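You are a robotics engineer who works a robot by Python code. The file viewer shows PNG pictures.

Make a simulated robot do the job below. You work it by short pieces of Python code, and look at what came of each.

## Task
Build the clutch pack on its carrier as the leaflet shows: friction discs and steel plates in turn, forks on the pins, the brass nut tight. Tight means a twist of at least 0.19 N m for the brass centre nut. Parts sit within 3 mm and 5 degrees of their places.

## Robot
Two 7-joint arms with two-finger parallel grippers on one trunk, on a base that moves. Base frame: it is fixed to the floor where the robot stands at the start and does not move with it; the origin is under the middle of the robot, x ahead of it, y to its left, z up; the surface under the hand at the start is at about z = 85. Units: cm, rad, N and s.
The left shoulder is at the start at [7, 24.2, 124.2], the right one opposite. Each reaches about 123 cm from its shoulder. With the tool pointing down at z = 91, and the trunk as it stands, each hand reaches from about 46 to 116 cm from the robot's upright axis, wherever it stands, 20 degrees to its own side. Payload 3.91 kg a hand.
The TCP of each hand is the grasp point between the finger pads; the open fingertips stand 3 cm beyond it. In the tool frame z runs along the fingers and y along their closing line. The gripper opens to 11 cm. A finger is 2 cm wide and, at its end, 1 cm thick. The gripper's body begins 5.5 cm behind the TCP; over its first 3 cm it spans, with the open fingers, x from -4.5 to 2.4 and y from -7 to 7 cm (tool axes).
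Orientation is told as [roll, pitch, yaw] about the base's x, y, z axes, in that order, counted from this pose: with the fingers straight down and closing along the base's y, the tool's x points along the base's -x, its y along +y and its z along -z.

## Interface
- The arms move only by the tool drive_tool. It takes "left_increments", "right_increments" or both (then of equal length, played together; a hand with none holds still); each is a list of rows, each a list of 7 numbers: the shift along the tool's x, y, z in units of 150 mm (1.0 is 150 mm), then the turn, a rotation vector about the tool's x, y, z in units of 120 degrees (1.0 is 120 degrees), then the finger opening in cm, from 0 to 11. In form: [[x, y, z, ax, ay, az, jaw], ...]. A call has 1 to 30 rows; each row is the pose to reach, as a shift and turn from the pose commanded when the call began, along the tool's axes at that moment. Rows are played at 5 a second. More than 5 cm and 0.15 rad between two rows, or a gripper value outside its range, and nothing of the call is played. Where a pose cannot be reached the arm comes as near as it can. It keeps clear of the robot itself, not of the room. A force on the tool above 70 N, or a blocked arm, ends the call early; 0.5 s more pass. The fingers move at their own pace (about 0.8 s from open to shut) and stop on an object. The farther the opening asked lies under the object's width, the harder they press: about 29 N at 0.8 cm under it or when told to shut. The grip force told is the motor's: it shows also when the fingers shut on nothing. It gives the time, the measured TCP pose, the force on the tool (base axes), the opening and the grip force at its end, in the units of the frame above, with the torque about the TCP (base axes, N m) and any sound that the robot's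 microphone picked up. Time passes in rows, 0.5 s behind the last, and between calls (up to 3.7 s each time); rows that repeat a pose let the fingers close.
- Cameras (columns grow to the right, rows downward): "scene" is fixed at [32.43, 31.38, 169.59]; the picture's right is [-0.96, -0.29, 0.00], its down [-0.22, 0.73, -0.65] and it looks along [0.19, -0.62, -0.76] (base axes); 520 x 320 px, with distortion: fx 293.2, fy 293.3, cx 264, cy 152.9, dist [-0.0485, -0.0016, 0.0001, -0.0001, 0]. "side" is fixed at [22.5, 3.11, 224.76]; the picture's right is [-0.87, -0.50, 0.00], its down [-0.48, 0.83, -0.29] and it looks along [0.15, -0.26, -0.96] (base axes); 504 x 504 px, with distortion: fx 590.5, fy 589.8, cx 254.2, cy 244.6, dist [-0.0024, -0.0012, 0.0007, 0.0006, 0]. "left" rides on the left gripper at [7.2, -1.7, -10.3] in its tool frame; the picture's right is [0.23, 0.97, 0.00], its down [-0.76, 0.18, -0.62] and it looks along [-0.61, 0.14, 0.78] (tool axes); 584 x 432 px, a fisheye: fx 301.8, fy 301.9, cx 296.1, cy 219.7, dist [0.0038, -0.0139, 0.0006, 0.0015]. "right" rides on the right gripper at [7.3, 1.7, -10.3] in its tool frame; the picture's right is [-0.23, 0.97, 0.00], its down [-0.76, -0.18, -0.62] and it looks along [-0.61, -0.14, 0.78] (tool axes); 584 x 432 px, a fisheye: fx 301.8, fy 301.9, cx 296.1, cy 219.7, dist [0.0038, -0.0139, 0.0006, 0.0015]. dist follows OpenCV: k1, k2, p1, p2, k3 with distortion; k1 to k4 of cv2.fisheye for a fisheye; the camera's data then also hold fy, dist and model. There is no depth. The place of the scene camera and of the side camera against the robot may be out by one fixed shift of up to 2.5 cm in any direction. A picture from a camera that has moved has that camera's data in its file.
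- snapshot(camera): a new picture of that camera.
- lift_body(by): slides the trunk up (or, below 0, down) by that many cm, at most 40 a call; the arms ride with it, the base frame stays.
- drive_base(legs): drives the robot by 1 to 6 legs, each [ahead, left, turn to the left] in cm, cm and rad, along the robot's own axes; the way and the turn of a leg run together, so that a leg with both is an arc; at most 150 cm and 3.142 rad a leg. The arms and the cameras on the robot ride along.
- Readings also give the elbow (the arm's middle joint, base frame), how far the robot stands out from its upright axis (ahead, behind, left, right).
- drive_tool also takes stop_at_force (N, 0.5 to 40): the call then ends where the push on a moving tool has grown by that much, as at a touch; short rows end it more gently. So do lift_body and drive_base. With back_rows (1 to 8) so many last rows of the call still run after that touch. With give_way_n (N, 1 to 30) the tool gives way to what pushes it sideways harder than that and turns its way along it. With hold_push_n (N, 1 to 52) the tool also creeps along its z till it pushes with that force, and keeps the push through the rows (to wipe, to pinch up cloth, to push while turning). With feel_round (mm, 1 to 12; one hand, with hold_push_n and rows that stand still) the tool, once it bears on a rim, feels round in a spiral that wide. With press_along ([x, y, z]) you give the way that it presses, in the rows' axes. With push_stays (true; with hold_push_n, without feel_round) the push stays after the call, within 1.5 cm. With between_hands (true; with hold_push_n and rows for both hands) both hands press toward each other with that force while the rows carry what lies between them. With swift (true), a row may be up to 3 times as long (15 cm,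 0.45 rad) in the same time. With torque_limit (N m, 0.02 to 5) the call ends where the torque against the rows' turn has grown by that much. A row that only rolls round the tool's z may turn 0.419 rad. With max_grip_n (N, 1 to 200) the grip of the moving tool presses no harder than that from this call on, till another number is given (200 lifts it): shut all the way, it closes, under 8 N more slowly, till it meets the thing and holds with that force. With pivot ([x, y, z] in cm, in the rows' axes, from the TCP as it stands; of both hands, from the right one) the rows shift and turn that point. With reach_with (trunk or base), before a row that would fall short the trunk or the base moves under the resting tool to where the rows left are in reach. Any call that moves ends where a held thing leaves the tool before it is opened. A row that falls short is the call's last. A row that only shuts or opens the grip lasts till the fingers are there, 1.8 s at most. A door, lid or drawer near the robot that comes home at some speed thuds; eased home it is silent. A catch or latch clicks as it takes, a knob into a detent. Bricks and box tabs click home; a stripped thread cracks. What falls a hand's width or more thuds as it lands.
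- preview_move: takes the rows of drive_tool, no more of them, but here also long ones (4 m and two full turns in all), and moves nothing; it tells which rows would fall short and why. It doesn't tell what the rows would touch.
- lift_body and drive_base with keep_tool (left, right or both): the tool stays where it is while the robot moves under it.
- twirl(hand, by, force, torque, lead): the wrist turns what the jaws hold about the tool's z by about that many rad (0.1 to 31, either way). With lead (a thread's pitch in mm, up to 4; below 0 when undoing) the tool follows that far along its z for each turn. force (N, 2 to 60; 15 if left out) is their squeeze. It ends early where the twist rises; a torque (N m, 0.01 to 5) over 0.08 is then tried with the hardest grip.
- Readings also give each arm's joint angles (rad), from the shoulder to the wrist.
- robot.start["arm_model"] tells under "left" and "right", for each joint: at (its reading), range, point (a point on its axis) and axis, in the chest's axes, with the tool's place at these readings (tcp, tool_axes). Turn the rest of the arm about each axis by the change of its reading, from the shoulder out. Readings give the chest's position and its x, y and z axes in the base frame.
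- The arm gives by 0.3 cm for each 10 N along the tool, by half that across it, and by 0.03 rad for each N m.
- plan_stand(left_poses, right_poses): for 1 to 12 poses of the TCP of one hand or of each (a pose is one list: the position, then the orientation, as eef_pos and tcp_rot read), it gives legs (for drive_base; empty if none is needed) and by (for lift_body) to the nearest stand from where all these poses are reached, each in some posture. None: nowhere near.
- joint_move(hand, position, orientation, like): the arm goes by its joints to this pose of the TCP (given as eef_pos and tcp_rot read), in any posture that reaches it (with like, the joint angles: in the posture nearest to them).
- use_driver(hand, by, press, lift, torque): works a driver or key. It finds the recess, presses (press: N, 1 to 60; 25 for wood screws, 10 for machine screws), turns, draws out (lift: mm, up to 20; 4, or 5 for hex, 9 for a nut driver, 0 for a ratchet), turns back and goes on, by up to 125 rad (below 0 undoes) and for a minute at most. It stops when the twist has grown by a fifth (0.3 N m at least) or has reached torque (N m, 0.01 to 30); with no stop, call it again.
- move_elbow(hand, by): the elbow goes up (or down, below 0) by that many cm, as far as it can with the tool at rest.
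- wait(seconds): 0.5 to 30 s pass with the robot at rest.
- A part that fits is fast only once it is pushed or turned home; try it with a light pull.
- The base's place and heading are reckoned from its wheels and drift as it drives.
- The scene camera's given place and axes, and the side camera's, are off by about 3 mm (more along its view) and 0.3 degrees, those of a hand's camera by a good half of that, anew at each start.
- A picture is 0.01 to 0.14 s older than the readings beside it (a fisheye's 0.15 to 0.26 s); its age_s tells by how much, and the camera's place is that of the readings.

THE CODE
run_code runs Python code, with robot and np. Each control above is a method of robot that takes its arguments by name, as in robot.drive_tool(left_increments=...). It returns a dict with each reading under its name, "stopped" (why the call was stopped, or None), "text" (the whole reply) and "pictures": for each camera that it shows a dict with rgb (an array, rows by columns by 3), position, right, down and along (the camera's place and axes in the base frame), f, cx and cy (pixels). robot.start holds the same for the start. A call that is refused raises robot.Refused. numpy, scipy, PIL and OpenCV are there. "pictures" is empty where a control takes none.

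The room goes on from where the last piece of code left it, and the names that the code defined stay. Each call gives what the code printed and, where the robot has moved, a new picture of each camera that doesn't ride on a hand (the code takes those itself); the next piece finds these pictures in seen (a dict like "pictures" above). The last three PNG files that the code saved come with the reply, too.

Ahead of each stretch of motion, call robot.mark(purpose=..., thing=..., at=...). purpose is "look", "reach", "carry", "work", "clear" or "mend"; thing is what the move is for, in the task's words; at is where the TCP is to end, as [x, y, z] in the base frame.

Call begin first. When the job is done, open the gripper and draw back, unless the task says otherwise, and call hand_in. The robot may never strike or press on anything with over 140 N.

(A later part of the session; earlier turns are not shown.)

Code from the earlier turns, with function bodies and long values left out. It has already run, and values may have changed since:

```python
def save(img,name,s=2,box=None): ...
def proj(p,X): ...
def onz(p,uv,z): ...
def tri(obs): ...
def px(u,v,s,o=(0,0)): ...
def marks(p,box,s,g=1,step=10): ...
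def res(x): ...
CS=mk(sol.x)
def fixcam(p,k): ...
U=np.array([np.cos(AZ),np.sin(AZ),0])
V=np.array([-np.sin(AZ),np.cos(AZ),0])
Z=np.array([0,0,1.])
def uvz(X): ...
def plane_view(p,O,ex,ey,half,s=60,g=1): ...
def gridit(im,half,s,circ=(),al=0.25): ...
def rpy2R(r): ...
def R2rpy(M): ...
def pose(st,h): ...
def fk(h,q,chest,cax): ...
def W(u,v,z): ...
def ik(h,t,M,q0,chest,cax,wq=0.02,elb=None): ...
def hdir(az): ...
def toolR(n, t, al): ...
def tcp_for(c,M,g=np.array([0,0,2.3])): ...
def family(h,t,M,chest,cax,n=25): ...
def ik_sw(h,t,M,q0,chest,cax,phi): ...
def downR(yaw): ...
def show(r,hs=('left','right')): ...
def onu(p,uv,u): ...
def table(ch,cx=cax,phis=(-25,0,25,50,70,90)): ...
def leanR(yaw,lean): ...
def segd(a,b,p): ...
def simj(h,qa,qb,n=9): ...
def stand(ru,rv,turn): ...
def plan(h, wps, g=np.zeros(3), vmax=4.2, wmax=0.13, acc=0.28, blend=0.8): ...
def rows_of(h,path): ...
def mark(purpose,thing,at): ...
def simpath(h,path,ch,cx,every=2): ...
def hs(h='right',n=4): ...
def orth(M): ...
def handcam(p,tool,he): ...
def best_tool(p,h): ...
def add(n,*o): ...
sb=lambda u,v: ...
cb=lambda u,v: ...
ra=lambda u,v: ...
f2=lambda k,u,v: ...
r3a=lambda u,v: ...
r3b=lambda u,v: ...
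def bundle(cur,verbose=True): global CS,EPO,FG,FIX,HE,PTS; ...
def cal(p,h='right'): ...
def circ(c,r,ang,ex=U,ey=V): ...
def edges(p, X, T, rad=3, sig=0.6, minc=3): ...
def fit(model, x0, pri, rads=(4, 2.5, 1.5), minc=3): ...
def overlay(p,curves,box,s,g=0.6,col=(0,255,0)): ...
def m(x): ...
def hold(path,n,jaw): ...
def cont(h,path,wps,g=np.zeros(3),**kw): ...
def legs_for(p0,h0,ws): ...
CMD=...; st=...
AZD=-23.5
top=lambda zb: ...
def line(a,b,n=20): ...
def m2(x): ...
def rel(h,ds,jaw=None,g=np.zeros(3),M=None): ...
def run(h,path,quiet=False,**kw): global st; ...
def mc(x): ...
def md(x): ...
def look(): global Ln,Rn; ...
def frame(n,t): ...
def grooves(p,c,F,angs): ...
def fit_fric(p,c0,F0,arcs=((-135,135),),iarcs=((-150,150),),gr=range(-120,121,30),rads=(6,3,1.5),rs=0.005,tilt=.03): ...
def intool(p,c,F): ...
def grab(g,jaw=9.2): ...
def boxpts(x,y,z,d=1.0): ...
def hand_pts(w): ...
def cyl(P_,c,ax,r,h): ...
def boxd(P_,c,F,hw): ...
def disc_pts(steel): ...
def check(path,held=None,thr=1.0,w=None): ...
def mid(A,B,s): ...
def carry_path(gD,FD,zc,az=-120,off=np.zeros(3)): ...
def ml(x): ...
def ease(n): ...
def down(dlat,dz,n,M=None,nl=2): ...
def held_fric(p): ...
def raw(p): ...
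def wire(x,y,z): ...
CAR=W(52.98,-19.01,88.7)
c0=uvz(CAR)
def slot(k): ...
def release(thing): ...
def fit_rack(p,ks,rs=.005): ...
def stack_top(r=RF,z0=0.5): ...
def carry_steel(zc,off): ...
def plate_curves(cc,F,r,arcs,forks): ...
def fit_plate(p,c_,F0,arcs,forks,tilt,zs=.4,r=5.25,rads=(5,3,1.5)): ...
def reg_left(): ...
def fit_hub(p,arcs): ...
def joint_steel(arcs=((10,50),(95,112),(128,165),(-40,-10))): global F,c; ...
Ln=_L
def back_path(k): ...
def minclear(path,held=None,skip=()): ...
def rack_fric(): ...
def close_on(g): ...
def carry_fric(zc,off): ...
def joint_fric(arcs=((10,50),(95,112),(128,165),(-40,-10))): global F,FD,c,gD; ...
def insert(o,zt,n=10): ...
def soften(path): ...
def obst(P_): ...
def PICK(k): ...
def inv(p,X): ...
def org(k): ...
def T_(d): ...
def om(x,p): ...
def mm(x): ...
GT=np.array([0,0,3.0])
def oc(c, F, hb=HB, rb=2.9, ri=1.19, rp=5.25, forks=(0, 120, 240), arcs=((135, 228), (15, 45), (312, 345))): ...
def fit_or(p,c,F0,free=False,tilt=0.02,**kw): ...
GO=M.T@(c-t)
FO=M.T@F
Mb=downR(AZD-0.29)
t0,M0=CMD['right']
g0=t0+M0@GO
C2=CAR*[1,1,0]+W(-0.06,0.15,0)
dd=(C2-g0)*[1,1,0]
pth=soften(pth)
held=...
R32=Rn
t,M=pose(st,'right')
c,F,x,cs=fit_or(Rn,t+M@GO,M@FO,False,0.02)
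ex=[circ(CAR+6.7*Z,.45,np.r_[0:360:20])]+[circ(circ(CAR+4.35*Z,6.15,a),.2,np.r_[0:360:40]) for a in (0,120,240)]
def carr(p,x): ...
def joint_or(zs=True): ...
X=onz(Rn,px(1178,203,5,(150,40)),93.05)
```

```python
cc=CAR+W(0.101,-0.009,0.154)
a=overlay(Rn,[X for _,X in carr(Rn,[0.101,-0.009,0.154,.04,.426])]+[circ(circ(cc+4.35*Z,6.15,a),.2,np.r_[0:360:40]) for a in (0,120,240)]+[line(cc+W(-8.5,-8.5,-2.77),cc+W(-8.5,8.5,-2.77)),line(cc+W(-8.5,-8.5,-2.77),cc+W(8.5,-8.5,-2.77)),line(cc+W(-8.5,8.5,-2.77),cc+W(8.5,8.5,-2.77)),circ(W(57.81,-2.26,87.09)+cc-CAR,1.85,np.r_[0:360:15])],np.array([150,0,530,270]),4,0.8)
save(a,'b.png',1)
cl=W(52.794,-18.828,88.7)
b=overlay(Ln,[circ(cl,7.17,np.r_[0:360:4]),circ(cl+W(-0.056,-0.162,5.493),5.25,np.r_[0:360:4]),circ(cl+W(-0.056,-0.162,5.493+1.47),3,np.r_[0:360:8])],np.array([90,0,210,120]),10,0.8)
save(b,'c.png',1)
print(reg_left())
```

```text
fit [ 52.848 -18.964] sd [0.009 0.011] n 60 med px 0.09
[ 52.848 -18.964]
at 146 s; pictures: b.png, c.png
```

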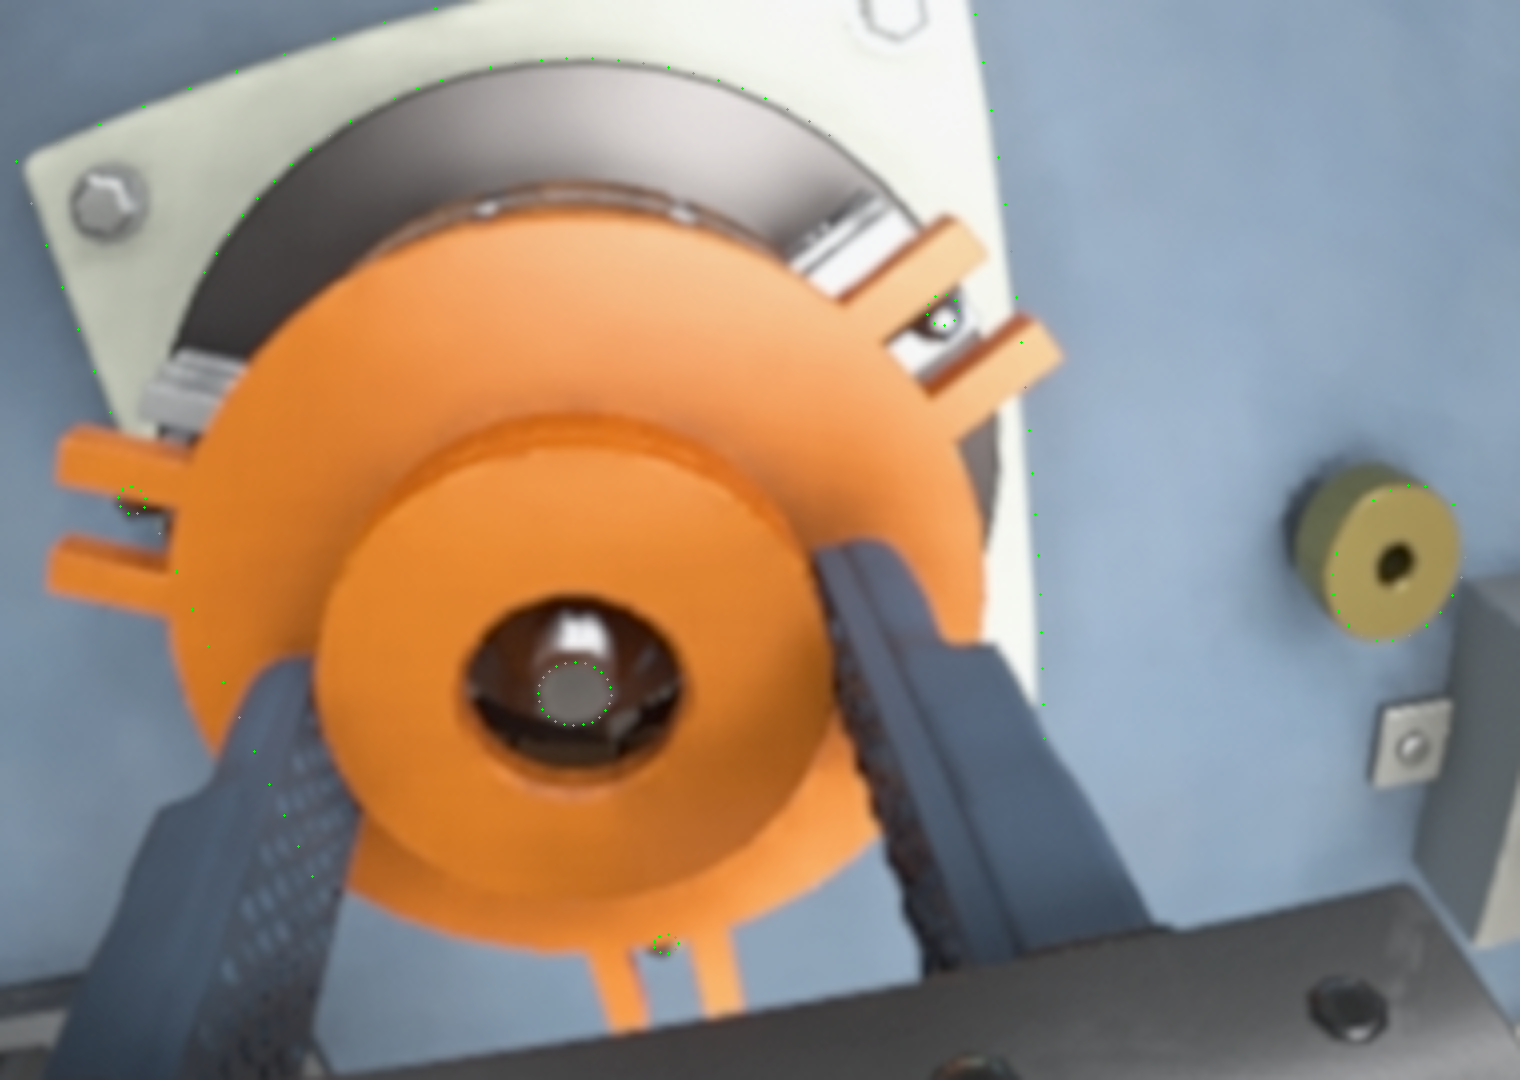

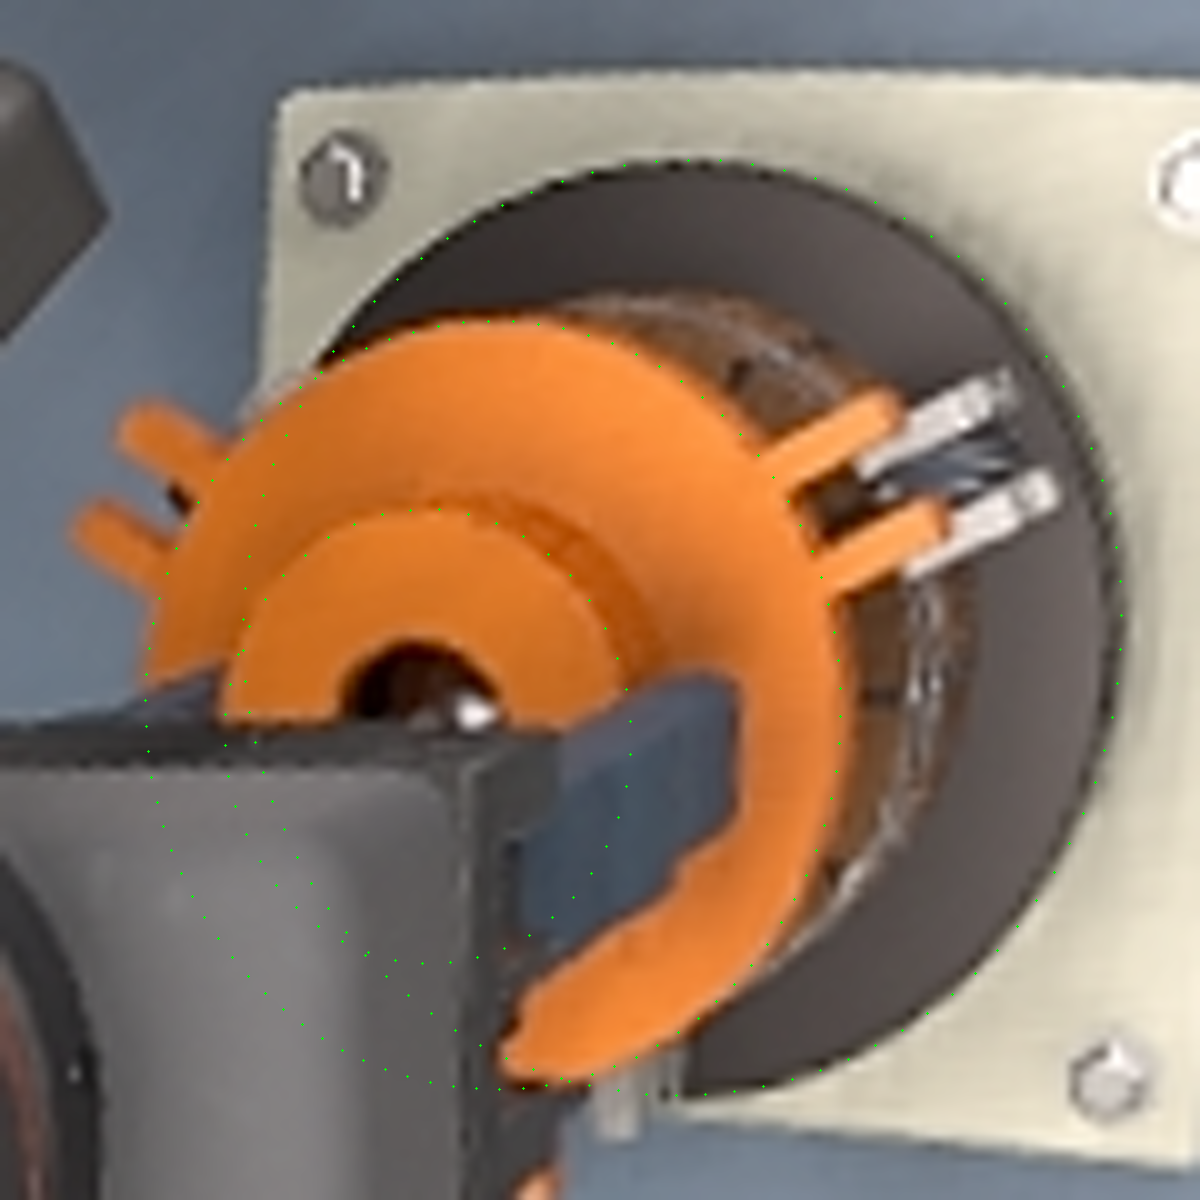

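```python
d=W(.11,.01,0)
zs=[.08,.28,.55,.85,1.15,1.45,1.7,1.88,2.0,2.08]
pth=rel('right',[d*min(1,(i+1)/2)-z*Z for i,z in enumerate(zs)])
mark('carry','orange pressure plate',pth[-1][0])
run('right',pth,stop_at_force=6)
look(); R33=Rn
d=joint_or(); print(reg_left())
```

```text
t 148.0 stopped None chest [-9.24, 20.37, 146.03]
right uvz [ 53.193 -18.962  95.88 ] [41.22, -38.6, 95.88] [-0.002, 0.001, -0.416] F [-1.4, -2.2, -4.1] T [-0.02, 0.02, -0.01] w 5.9 26.6 
   q [0.492, 0.717, -0.651, 1.77, 0.848, -1.723, 0.592] elbow [  9. -44. 111.]
  > right joints allow a turn about the tool's z of: [2.793, -3.84]
  > stops so far: 1
   rows 10 err uvz [ 0.041 -0.139  0.294] [-0.001  0.002 -0.001]
fit [-0.034  0.032  0.024  0.004 -0.002  0.     1.469  3.005  1.29 ] sd [0.003 0.003 0.007 0.001 0.001 0.001 0.002 0.002 0.002] n 172 med px 0.11
fit [ 0.024 -0.013  0.003 -0.037  0.414] sd [0.006 0.005 0.045 0.047 0.004] n 47 med px 0.16
right: plate-carrier [0.02  0.044 3.736] az -0.04969832963450459
fit [ 52.788 -18.84   88.7     7.169] sd [0.01  0.016 0.002 0.008] n 57 med px 0.12
fit [ 0.104 -0.129  0.009] sd [0.012 0.02  0.028] n 42 med px 0.1
left: plate-carrier [ 0.124 -0.086  3.745]
fit [ 52.843 -18.972] sd [0.009 0.011] n 60 med px 0.09
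[ 52.843 -18.972]
at 148 s; pictures: scene, side, r.png, l.png
```

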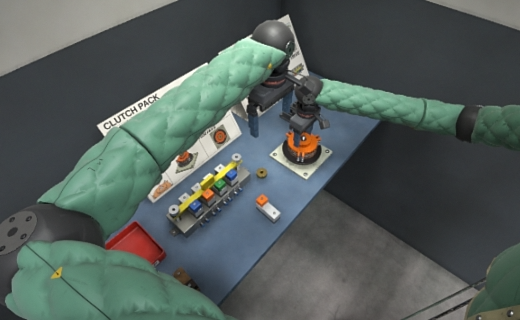

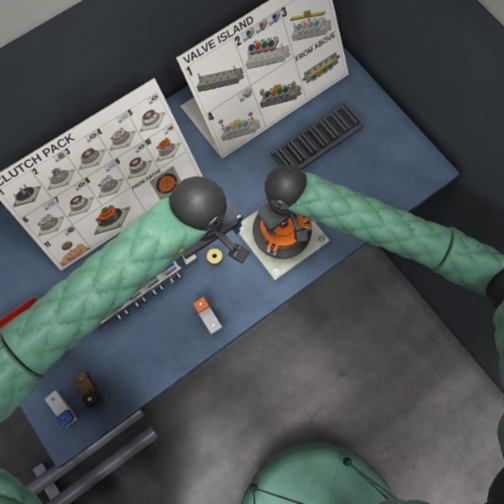

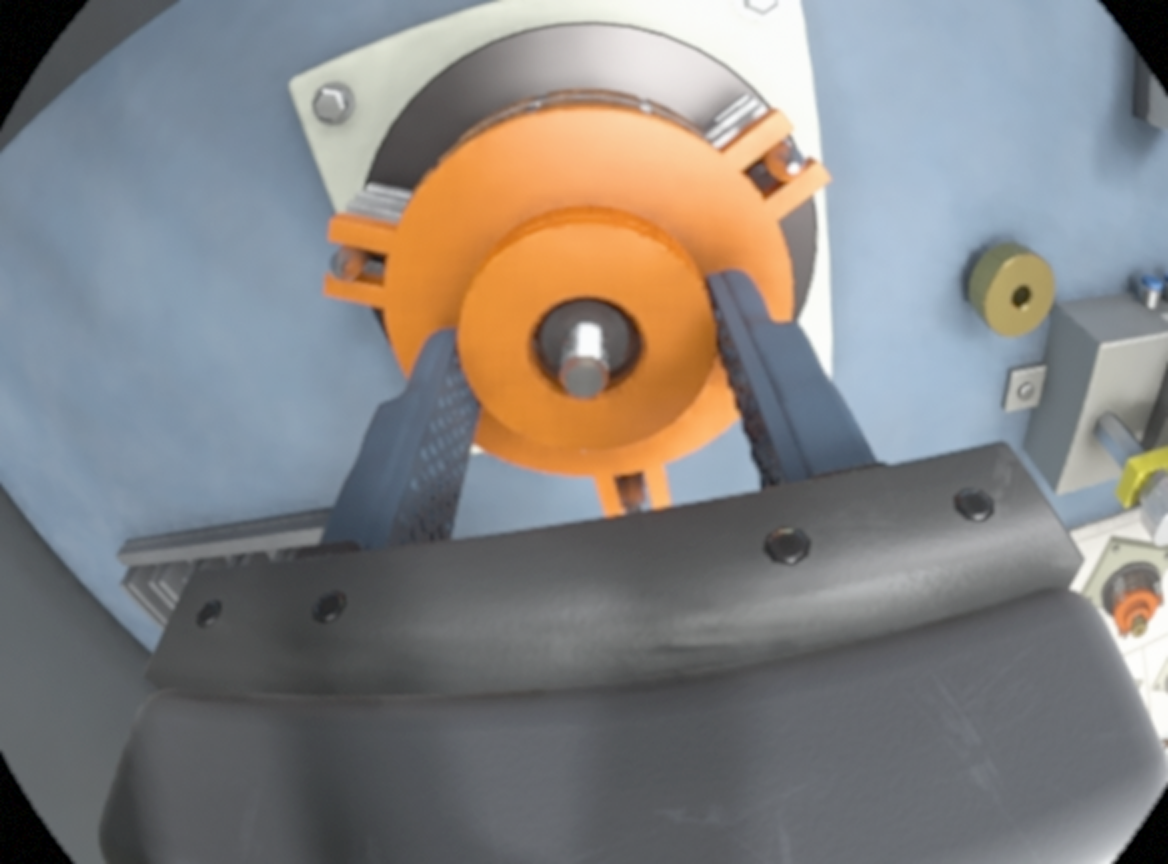

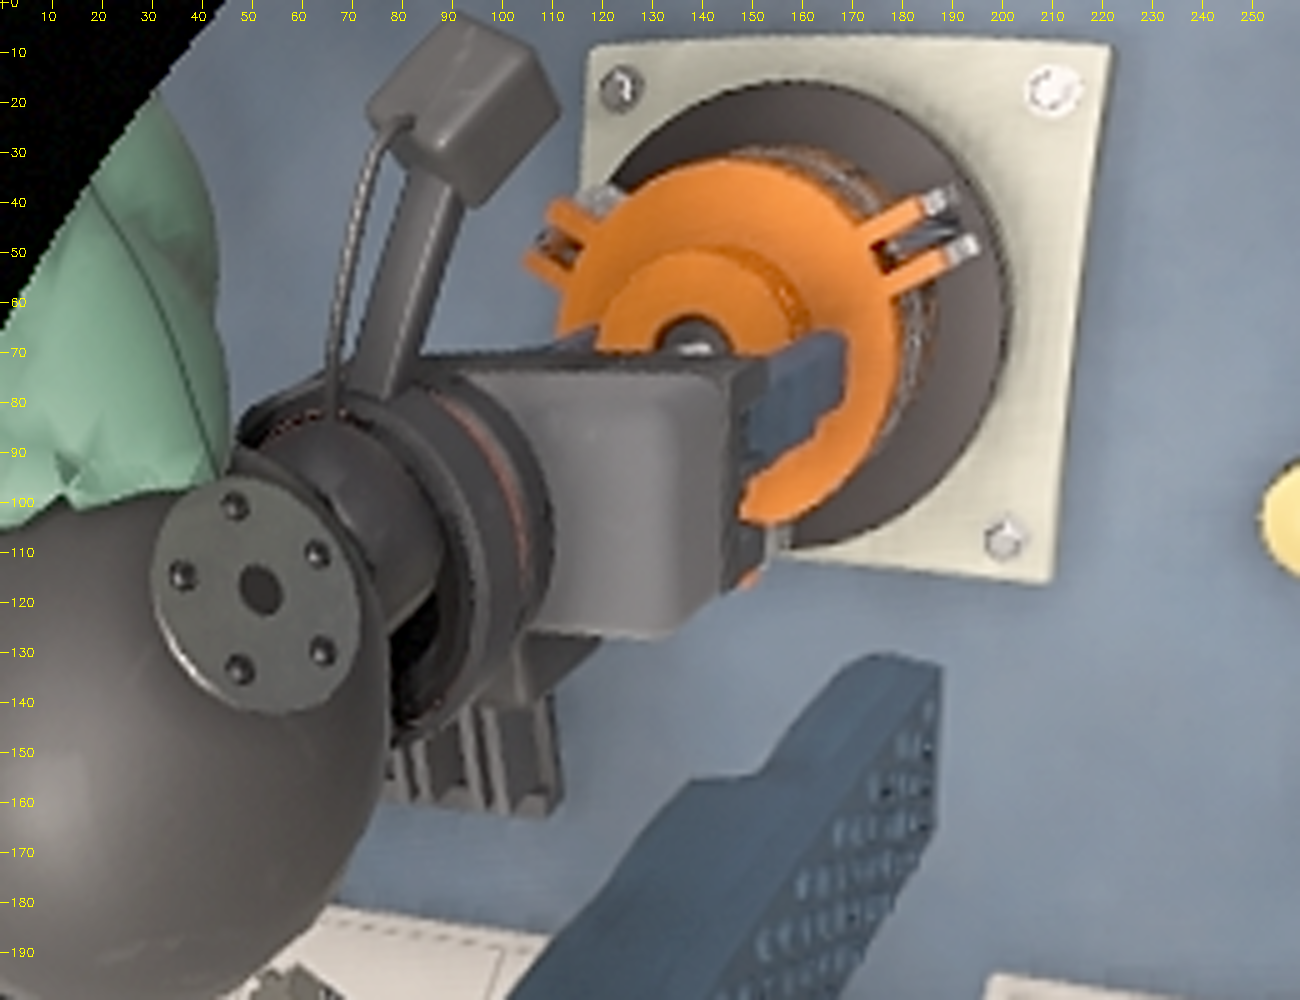

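```python
d=W(0,-.03,0)
pth=rel('right',[d-z*Z for z in (.1,.2,.3,.38)])
mark('carry','orange pressure plate',pth[-1][0])
run('right',pth,stop_at_force=6)
look(); R34=Rn
d=joint_or(); print(reg_left())
```

```text
t 149.2 stopped stopped in row 4 (right hand): the force on the tool changed by as much as was asked; the commanded pose now lies on the row's line, as far along as the tool got chest [-9.24, 20.34, 146.03]
right uvz [ 53.294 -18.994  95.51 ] [41.3, -38.67, 95.51] [-0.002, 0.003, -0.416] F [-0.4, -2.0, -4.1] T [-0.02, 0.06, -0.07] w 5.9 26.5 
   q [0.49, 0.717, -0.651, 1.77, 0.848, -1.723, 0.592] elbow [  9. -44. 110.]
  > right joints allow a turn about the tool's z of: [2.793, -3.84]
  > stops so far: 1
  > stopped in row 4 (right hand): the force on the tool changed by as much as was asked; the commanded pose now lies on the row's line, as far along as the tool got
   rows 4 err uvz [ 0.143 -0.141  0.304] [-0.001  0.004 -0.001]
fit [-0.039  0.048  0.02   0.006  0.    -0.002  1.469  3.005  1.29 ] sd [0.003 0.003 0.007 0.001 0.001 0.001 0.002 0.002 0.002] n 172 med px 0.11
fit [ 0.004  0.002 -0.049  0.012  0.393] sd [0.004 0.005 0.035 0.039 0.004] n 51 med px 0.09
right: plate-carrier [0.123 0.008 3.413] az -0.16648330095552138
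fit [ 52.773 -18.808  88.7     7.169] sd [0.01  0.015 0.002 0.008] n 57 med px 0.1
fit [ 0.002 -0.183  0.021] sd [0.013 0.021 0.029] n 41 med px 0.16
left: plate-carrier [ 0.125 -0.175  3.434]
fit [ 52.838 -18.958] sd [0.008 0.011] n 60 med px 0.09
[ 52.838 -18.958]
at 149 s; pictures: scene, side, r.png, l.png
```

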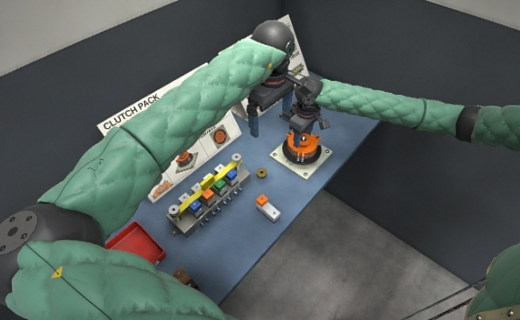

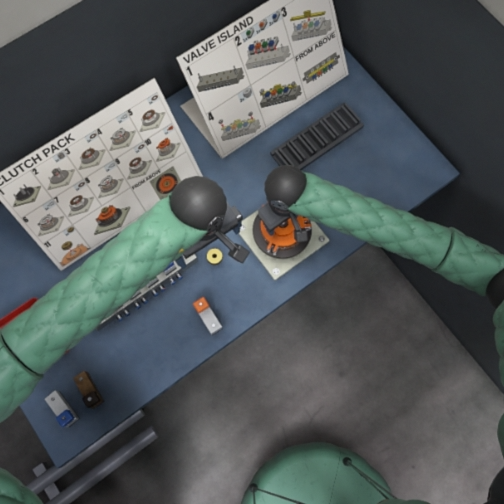

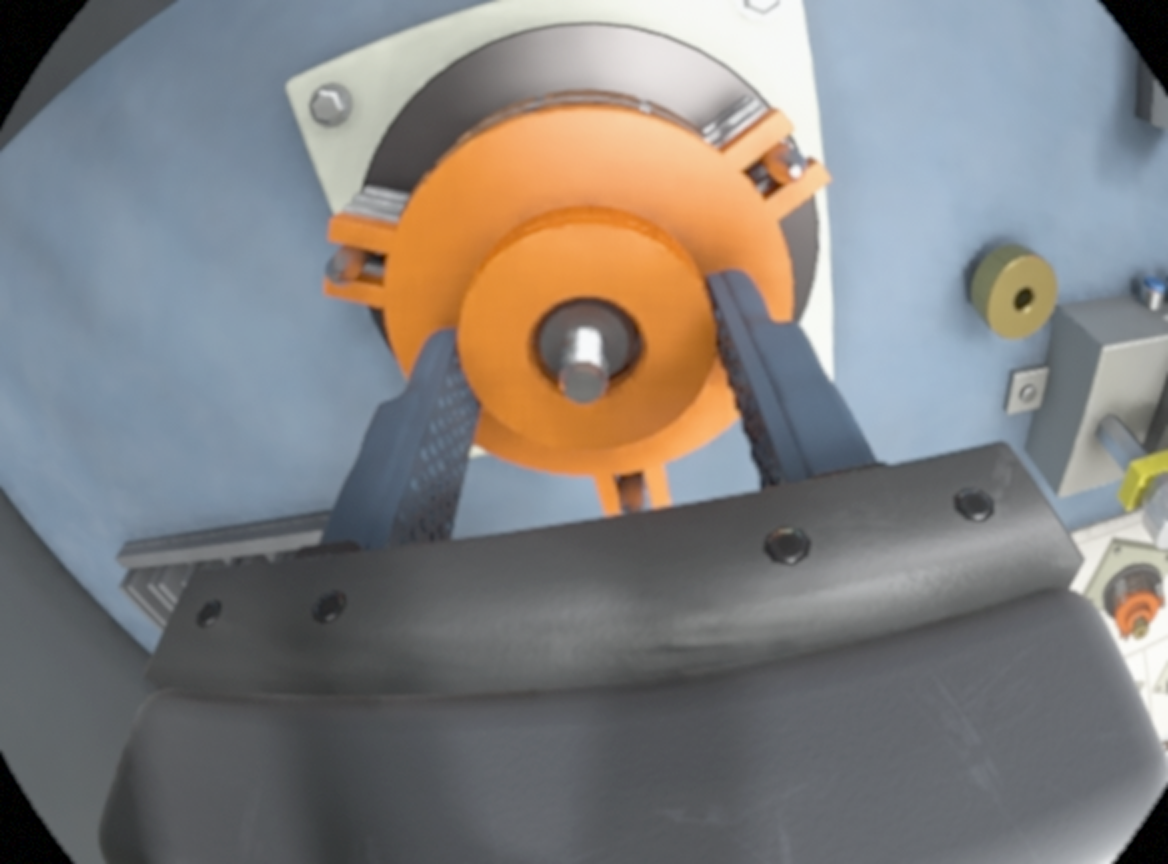

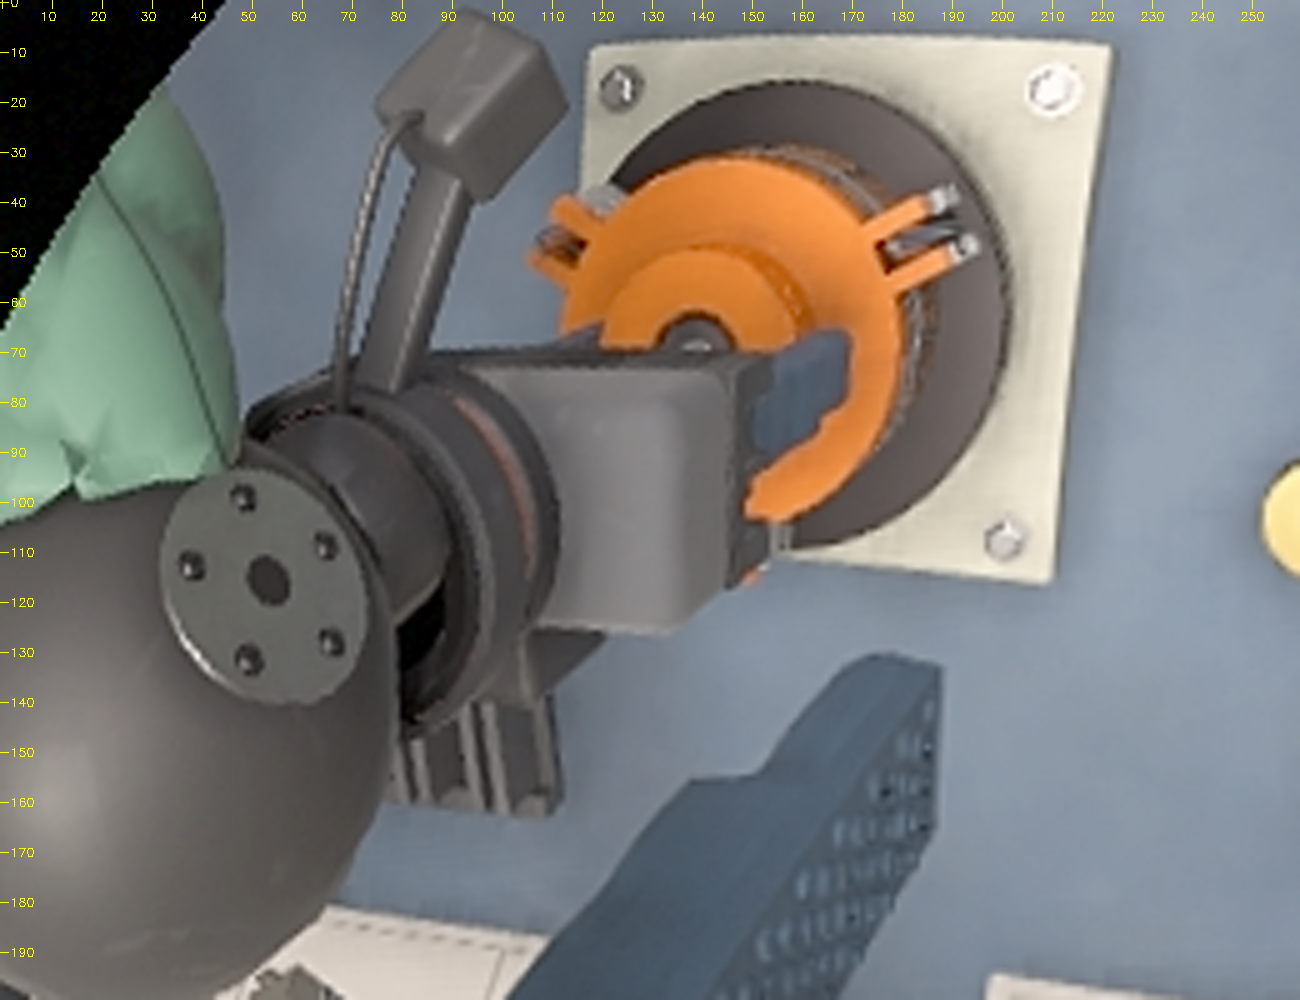

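```python
L34=cal(hs('left'),'left')
print(uvz(np.array(L34['position'])),uvz(np.array(CS['L5']['position'])),HE['left'])
save(marks(L34,(200,40,420,220),6,0.8),'a.png',1)
save(marks(R32,(440,90,584,290),6,0.8),'b.png',1)
print(st['text'])
```

```text
[ 44.423  -0.444 130.474] [ 44.157  -0.099 130.562] (array([  7.292,  -1.669, -10.39 ]), array([[ 0.227,  0.974, -0.001],
       [-0.761,  0.177, -0.624],
       [-0.607,  0.142,  0.782]]))
time: 149.2
left_eef_pos: [47.85, -19.72, 120.0]
left_tcp_rot: [0.003, 0.003, -0.446]
left_contact_force: [-0.9, 1.0, -0.4]
left_wrist_torque: [-0.01, 0.01, -0.01]
left_width: 11.01
left_grip_force: 0.0
left_joint angles: [1.414, 0.316, -1.508, 1.768, -1.723, 1.613, -1.698]
left_elbow: [58.81, 29.8, 138.04]
right_eef_pos: [41.3, -38.67, 95.51]
right_tcp_rot: [-0.002, 0.003, -0.416]
right_contact_force: [-0.4, -2.0, -4.1]
right_wrist_torque: [-0.02, 0.06, -0.07]
right_width: 5.9
right_grip_force: 26.5
right_joint angles: [0.49, 0.717, -0.651, 1.77, 0.848, -1.723, 0.592]
right_elbow: [-9.1, -43.92, 110.33]
right joints allow a turn about the tool's z of: [2.793, -3.84]
trunk travel left (down, up): [-90.6, 3.4]
robot x, y, heading: [-10.54, 21.56, -0.445]
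stands out: [78.6, 27.0, 44.1, 68.5]
chest position: [-9.24, 20.34, 146.03]
chest axes: [[0.9015, -0.4326, -0.0101], [0.4327, 0.9015, 0.0029], [0.0079, -0.007, 0.9999]]
stops so far: 1
stopped in row 4 (right hand): the force on the tool changed by as much as was asked; the commanded pose now lies on the row's line, as far along as the tool got
at 149 s; pictures: a.png, b.png
```

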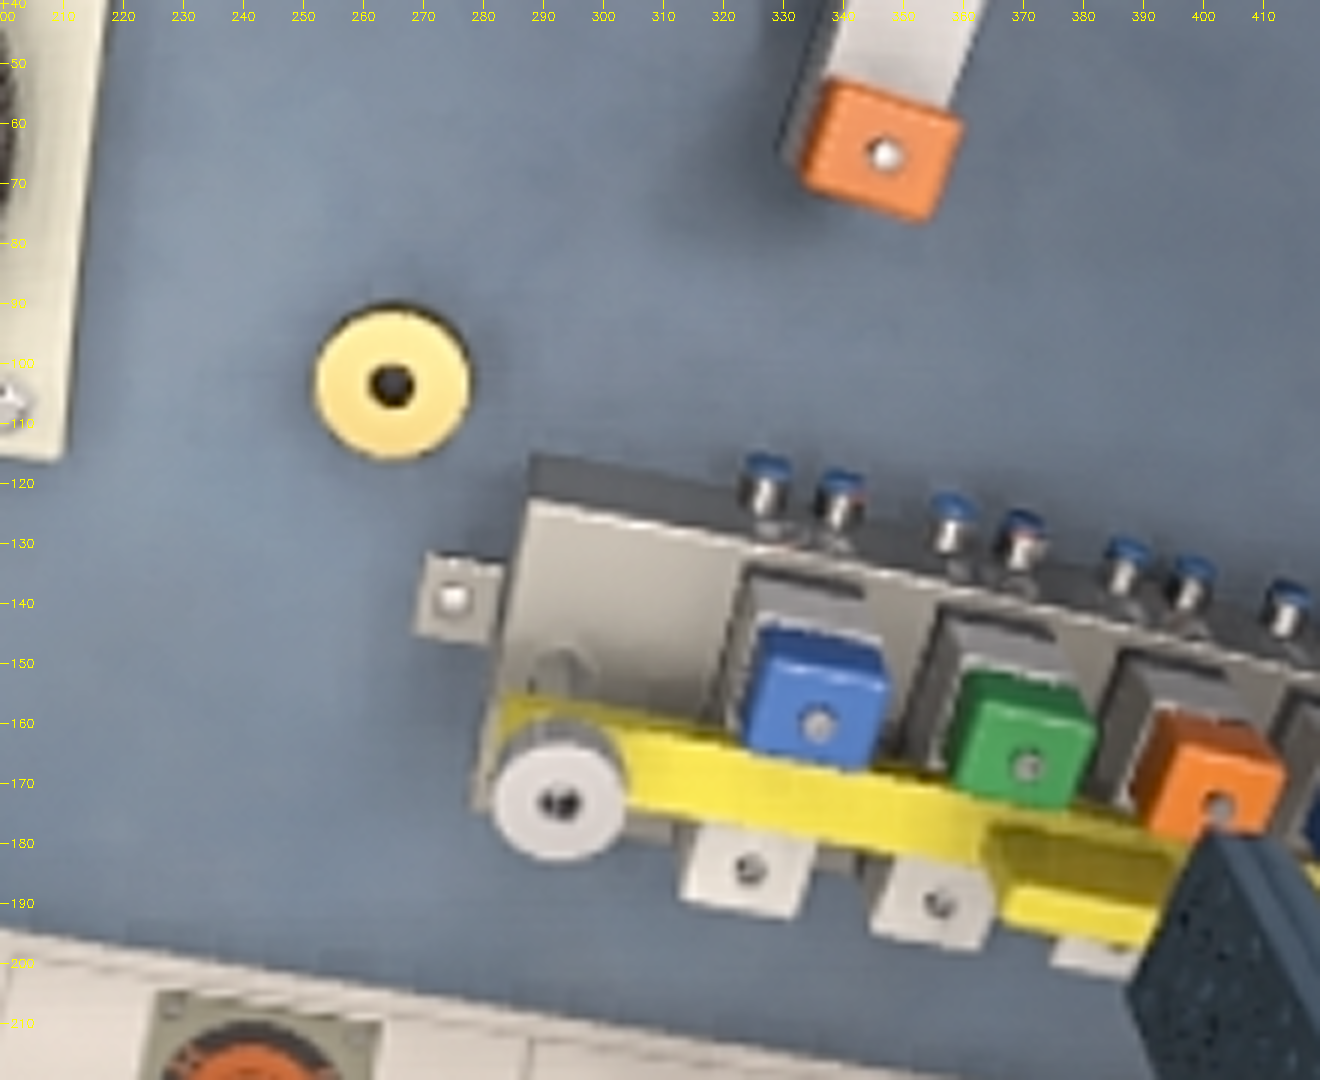

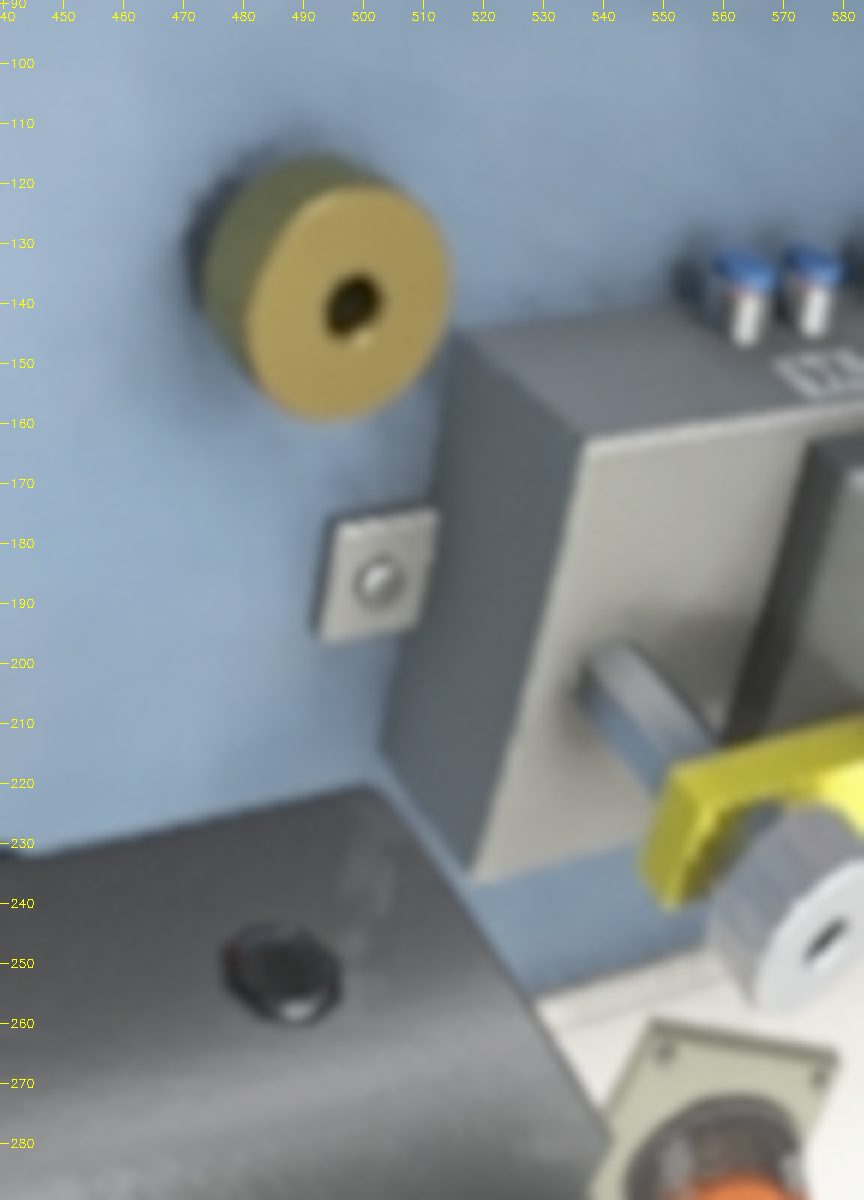

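```python
Lc=dict(Ln); R32c=dict(R32,position=np.array(R32['position'])-W(.1,0,.15))
def T2(a,b):
    X,e=tri([(Lc,px(*a,6,(200,40))),(R32c,px(*b,6,(440,90)))]); print(uvz(X),e); return X
N_=T2((392,385),(354,310))
K_=T2((560,803),(828,940))
Y_=T2((500,715),(705,805))
C_=T2((530,500),(590,442))
print('knob R',np.linalg.norm(onz(Lc,px(494,803,6,(200,40)),K_[2])-K_))
print('blue solenoid',[uvz(onz(Lc,px(755,660,6,(200,40)),z)) for z in (93,95,97)])
print('loose valve',[uvz(onz(Lc,px(800,185,6,(200,40)),z)) for z in (90,92)])
# nut and carrier in the left arm's own frame
xn=fit(lambda x:[(L34,circ(W(*x[:3]),x[3],np.r_[0:360:8]))],[*uvz(onz(L34,px(392,385,6,(200,40)),87.05)),1.9],[.3,.3,.002,.1],(3,1.5))
m=lambda x:[(L34,line(W(x[0]+a,x[1]+b,85.93),W(x[0]+a2,x[1]+b2,85.93))) for a,b,a2,b2 in ((-8,8.5,8,8.5),(-8.5,-2,-8.5,8),(8.5,2,8.5,8))]
xcl=fit(m,c0[:2],[.5,.5],(6,3,1.5))
xr=fit(lambda x:[(R32c,circ(W(*x[:3]),x[3],np.r_[0:360:8])),(R32c,circ(W(x[0],x[1],x[4]),x[3],np.r_[170:215:5])),(Lc,circ(W(x[0]-.13,x[1]+.04,x[2]),x[3],np.r_[0:360:8]))],[*uvz(N_),1.9,85.0],[.3,.3,.3,.1,.3],(3,1.5))
```

```text
[57.928 -2.108 86.687] [array([-0.4,  0.7]), array([ 0.2, -1.4])]
[64.219  3.393 95.174] [array([-0.4,  0.5]), array([ 0.3, -0.9])]
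[63.314  1.859 92.907] [array([ 0.1, -0.2]), array([-0.1,  0.3])]
[59.718  1.747 88.411] [array([-0.3,  0.6]), array([ 0.2, -1. ])]
knob R 1.4336589945397136
blue solenoid [array([60.771,  7.299, 93.   ]), array([59.887,  6.905, 95.   ]), array([59.002,  6.511, 97.   ])]
loose valve [array([50.334,  6.121, 90.   ]), array([50.03 ,  5.814, 92.   ])]
fit [57.847 -2.324 87.05   1.877] sd [0.01  0.01  0.002 0.007] n 45 med px 0.09
fit [ 53.    -19.196] sd [0.009 0.011] n 60 med px 0.1
fit [57.976 -2.126 86.66   1.901 84.71 ] sd [0.011 0.01  0.018 0.005 0.031] n 97 med px 0.17
at 149 s; pictures: none, as the robot has not moved
```

```python
def campose(h,t,M,p):
    o,A=HE[h]; return dict(p,position=t+M@o,right=M@A[0],down=M@A[1],along=M@A[2])
t,M=pose(st,'right'); print(proj(campose('right',t,M,Rn),CAR+6.7*Z),proj(Rn,CAR+6.7*Z))
for pos,yw,ln in [((50,-40,102),45,0),((50,-40,102),45,15),((52,-40,102),60,20),((54,-39,101),70,25),((52,-39,102),30,10),((52,-39,102),40,15),((55,-39,101),60,20)]:
    Mx=leanR(AZD+yw,ln); p=campose('right',W(*pos),Mx,Rn); dv=uvz(p['position']-CAR-6.7*Z)
    print(pos,yw,ln,[np.ravel(proj(p,CAR+z*Z)).round() for z in (4.9,6.7,9.5)],'az',np.degrees(np.arctan2(dv[1],dv[0])).round(),'el',np.degrees(np.arctan2(dv[2],np.hypot(*dv[:2]))).round(),np.linalg.norm(dv).round())
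```

```text
[291.917 193.552] [291.244 193.989]
(50, -40, 102) 45 0 [array([456., 266.]), array([462., 279.]), array([472., 302.])] az -110.0 el 32.0 31.0
(50, -40, 102) 45 15 [array([445., 220.]), array([451., 234.]), array([460., 258.])] az -112.0 el 27.0 32.0
(52, -40, 102) 60 20 [array([413., 218.]), array([418., 232.]), array([425., 256.])] az -104.0 el 25.0 33.0
(54, -39, 101) 70 25 [array([396., 212.]), array([400., 227.]), array([407., 252.])] az -98.0 el 22.0 32.0
(52, -39, 102) 30 10 [array([496., 187.]), array([505., 201.]), array([519., 225.])] az -112.0 el 32.0 29.0
(52, -39, 102) 40 15 [array([469., 196.]), array([476., 211.]), array([487., 236.])] az -110.0 el 29.0 30.0
(55, -39, 101) 60 20 [array([438., 211.]), array([443., 226.]), array([451., 251.])] az -99.0 el 24.0 31.0
at 149 s; pictures: none, as the robot has not moved
```

```python
t0,M0=CMD['right']
Mx=leanR(AZD+38,14); tx=W(55.5,-39,102.5)
p=campose('right',tx,Mx,Rn); print([np.ravel(proj(p,CAR+z*Z)).round() for z in (4.9,6.7,9.5)])
g0=t0+M0@GT
pth=[(t0,M0,7.2)]
pth=cont('right',pth,[(g0+1.5*Z,M0,7.2,0.45),(g0+5.2*Z,M0,7.2,0.8),(tx+Mx@GT,Mx,7.2)],GT,blend=0.55)
print(minclear(pth))
for t,M,j in pth: print(uvz(t+M@GT).round(2))
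mark('clear','orange pressure plate',tx)
run('right',pth)
look(); R35=Rn; L35=Ln
```

```text
[array([497., 168.]), array([506., 182.]), array([520., 206.])]
12 {'fing-stack': (0.85, 0), 'fing-hub': (1.4, 0)}
0.85
[ 53.15 -18.85  92.49]
[ 53.15 -18.85  92.78]
[ 53.15 -18.86  93.7 ]
[ 53.17 -18.97  95.5 ]
[ 53.36 -20.28  97.48]
[ 53.84 -23.5   98.13]
[ 54.37 -27.08  98.48]
[ 54.9  -30.66  98.83]
[ 55.41 -34.07  99.16]
[ 55.78 -36.56  99.4 ]
[ 56.   -38.05  99.54]
[ 56.07 -38.55  99.59]
t 152.4 stopped None chest [-9.41, 20.34, 146.1]
right uvz [ 55.667 -39.248 102.73 ] [35.4, -58.19, 102.73] [0.007, -0.246, 0.254] F [0.0, 0.1, -0.2] T [0.02, 0.0, 0.02] w 7.21 0.0 
   q [0.457, 1.011, -0.506, 1.684, 1.159, -1.407, -0.347] elbow [  2. -54. 120.]
  > right joints allow a turn about the tool's z of: [4.712, -2.618]
  > stops so far: 1
   rows 12 err uvz [ 0.167 -0.248  0.23 ] [0.007 0.    0.003]
at 152 s; pictures: scene, side, r.png, l.png
```

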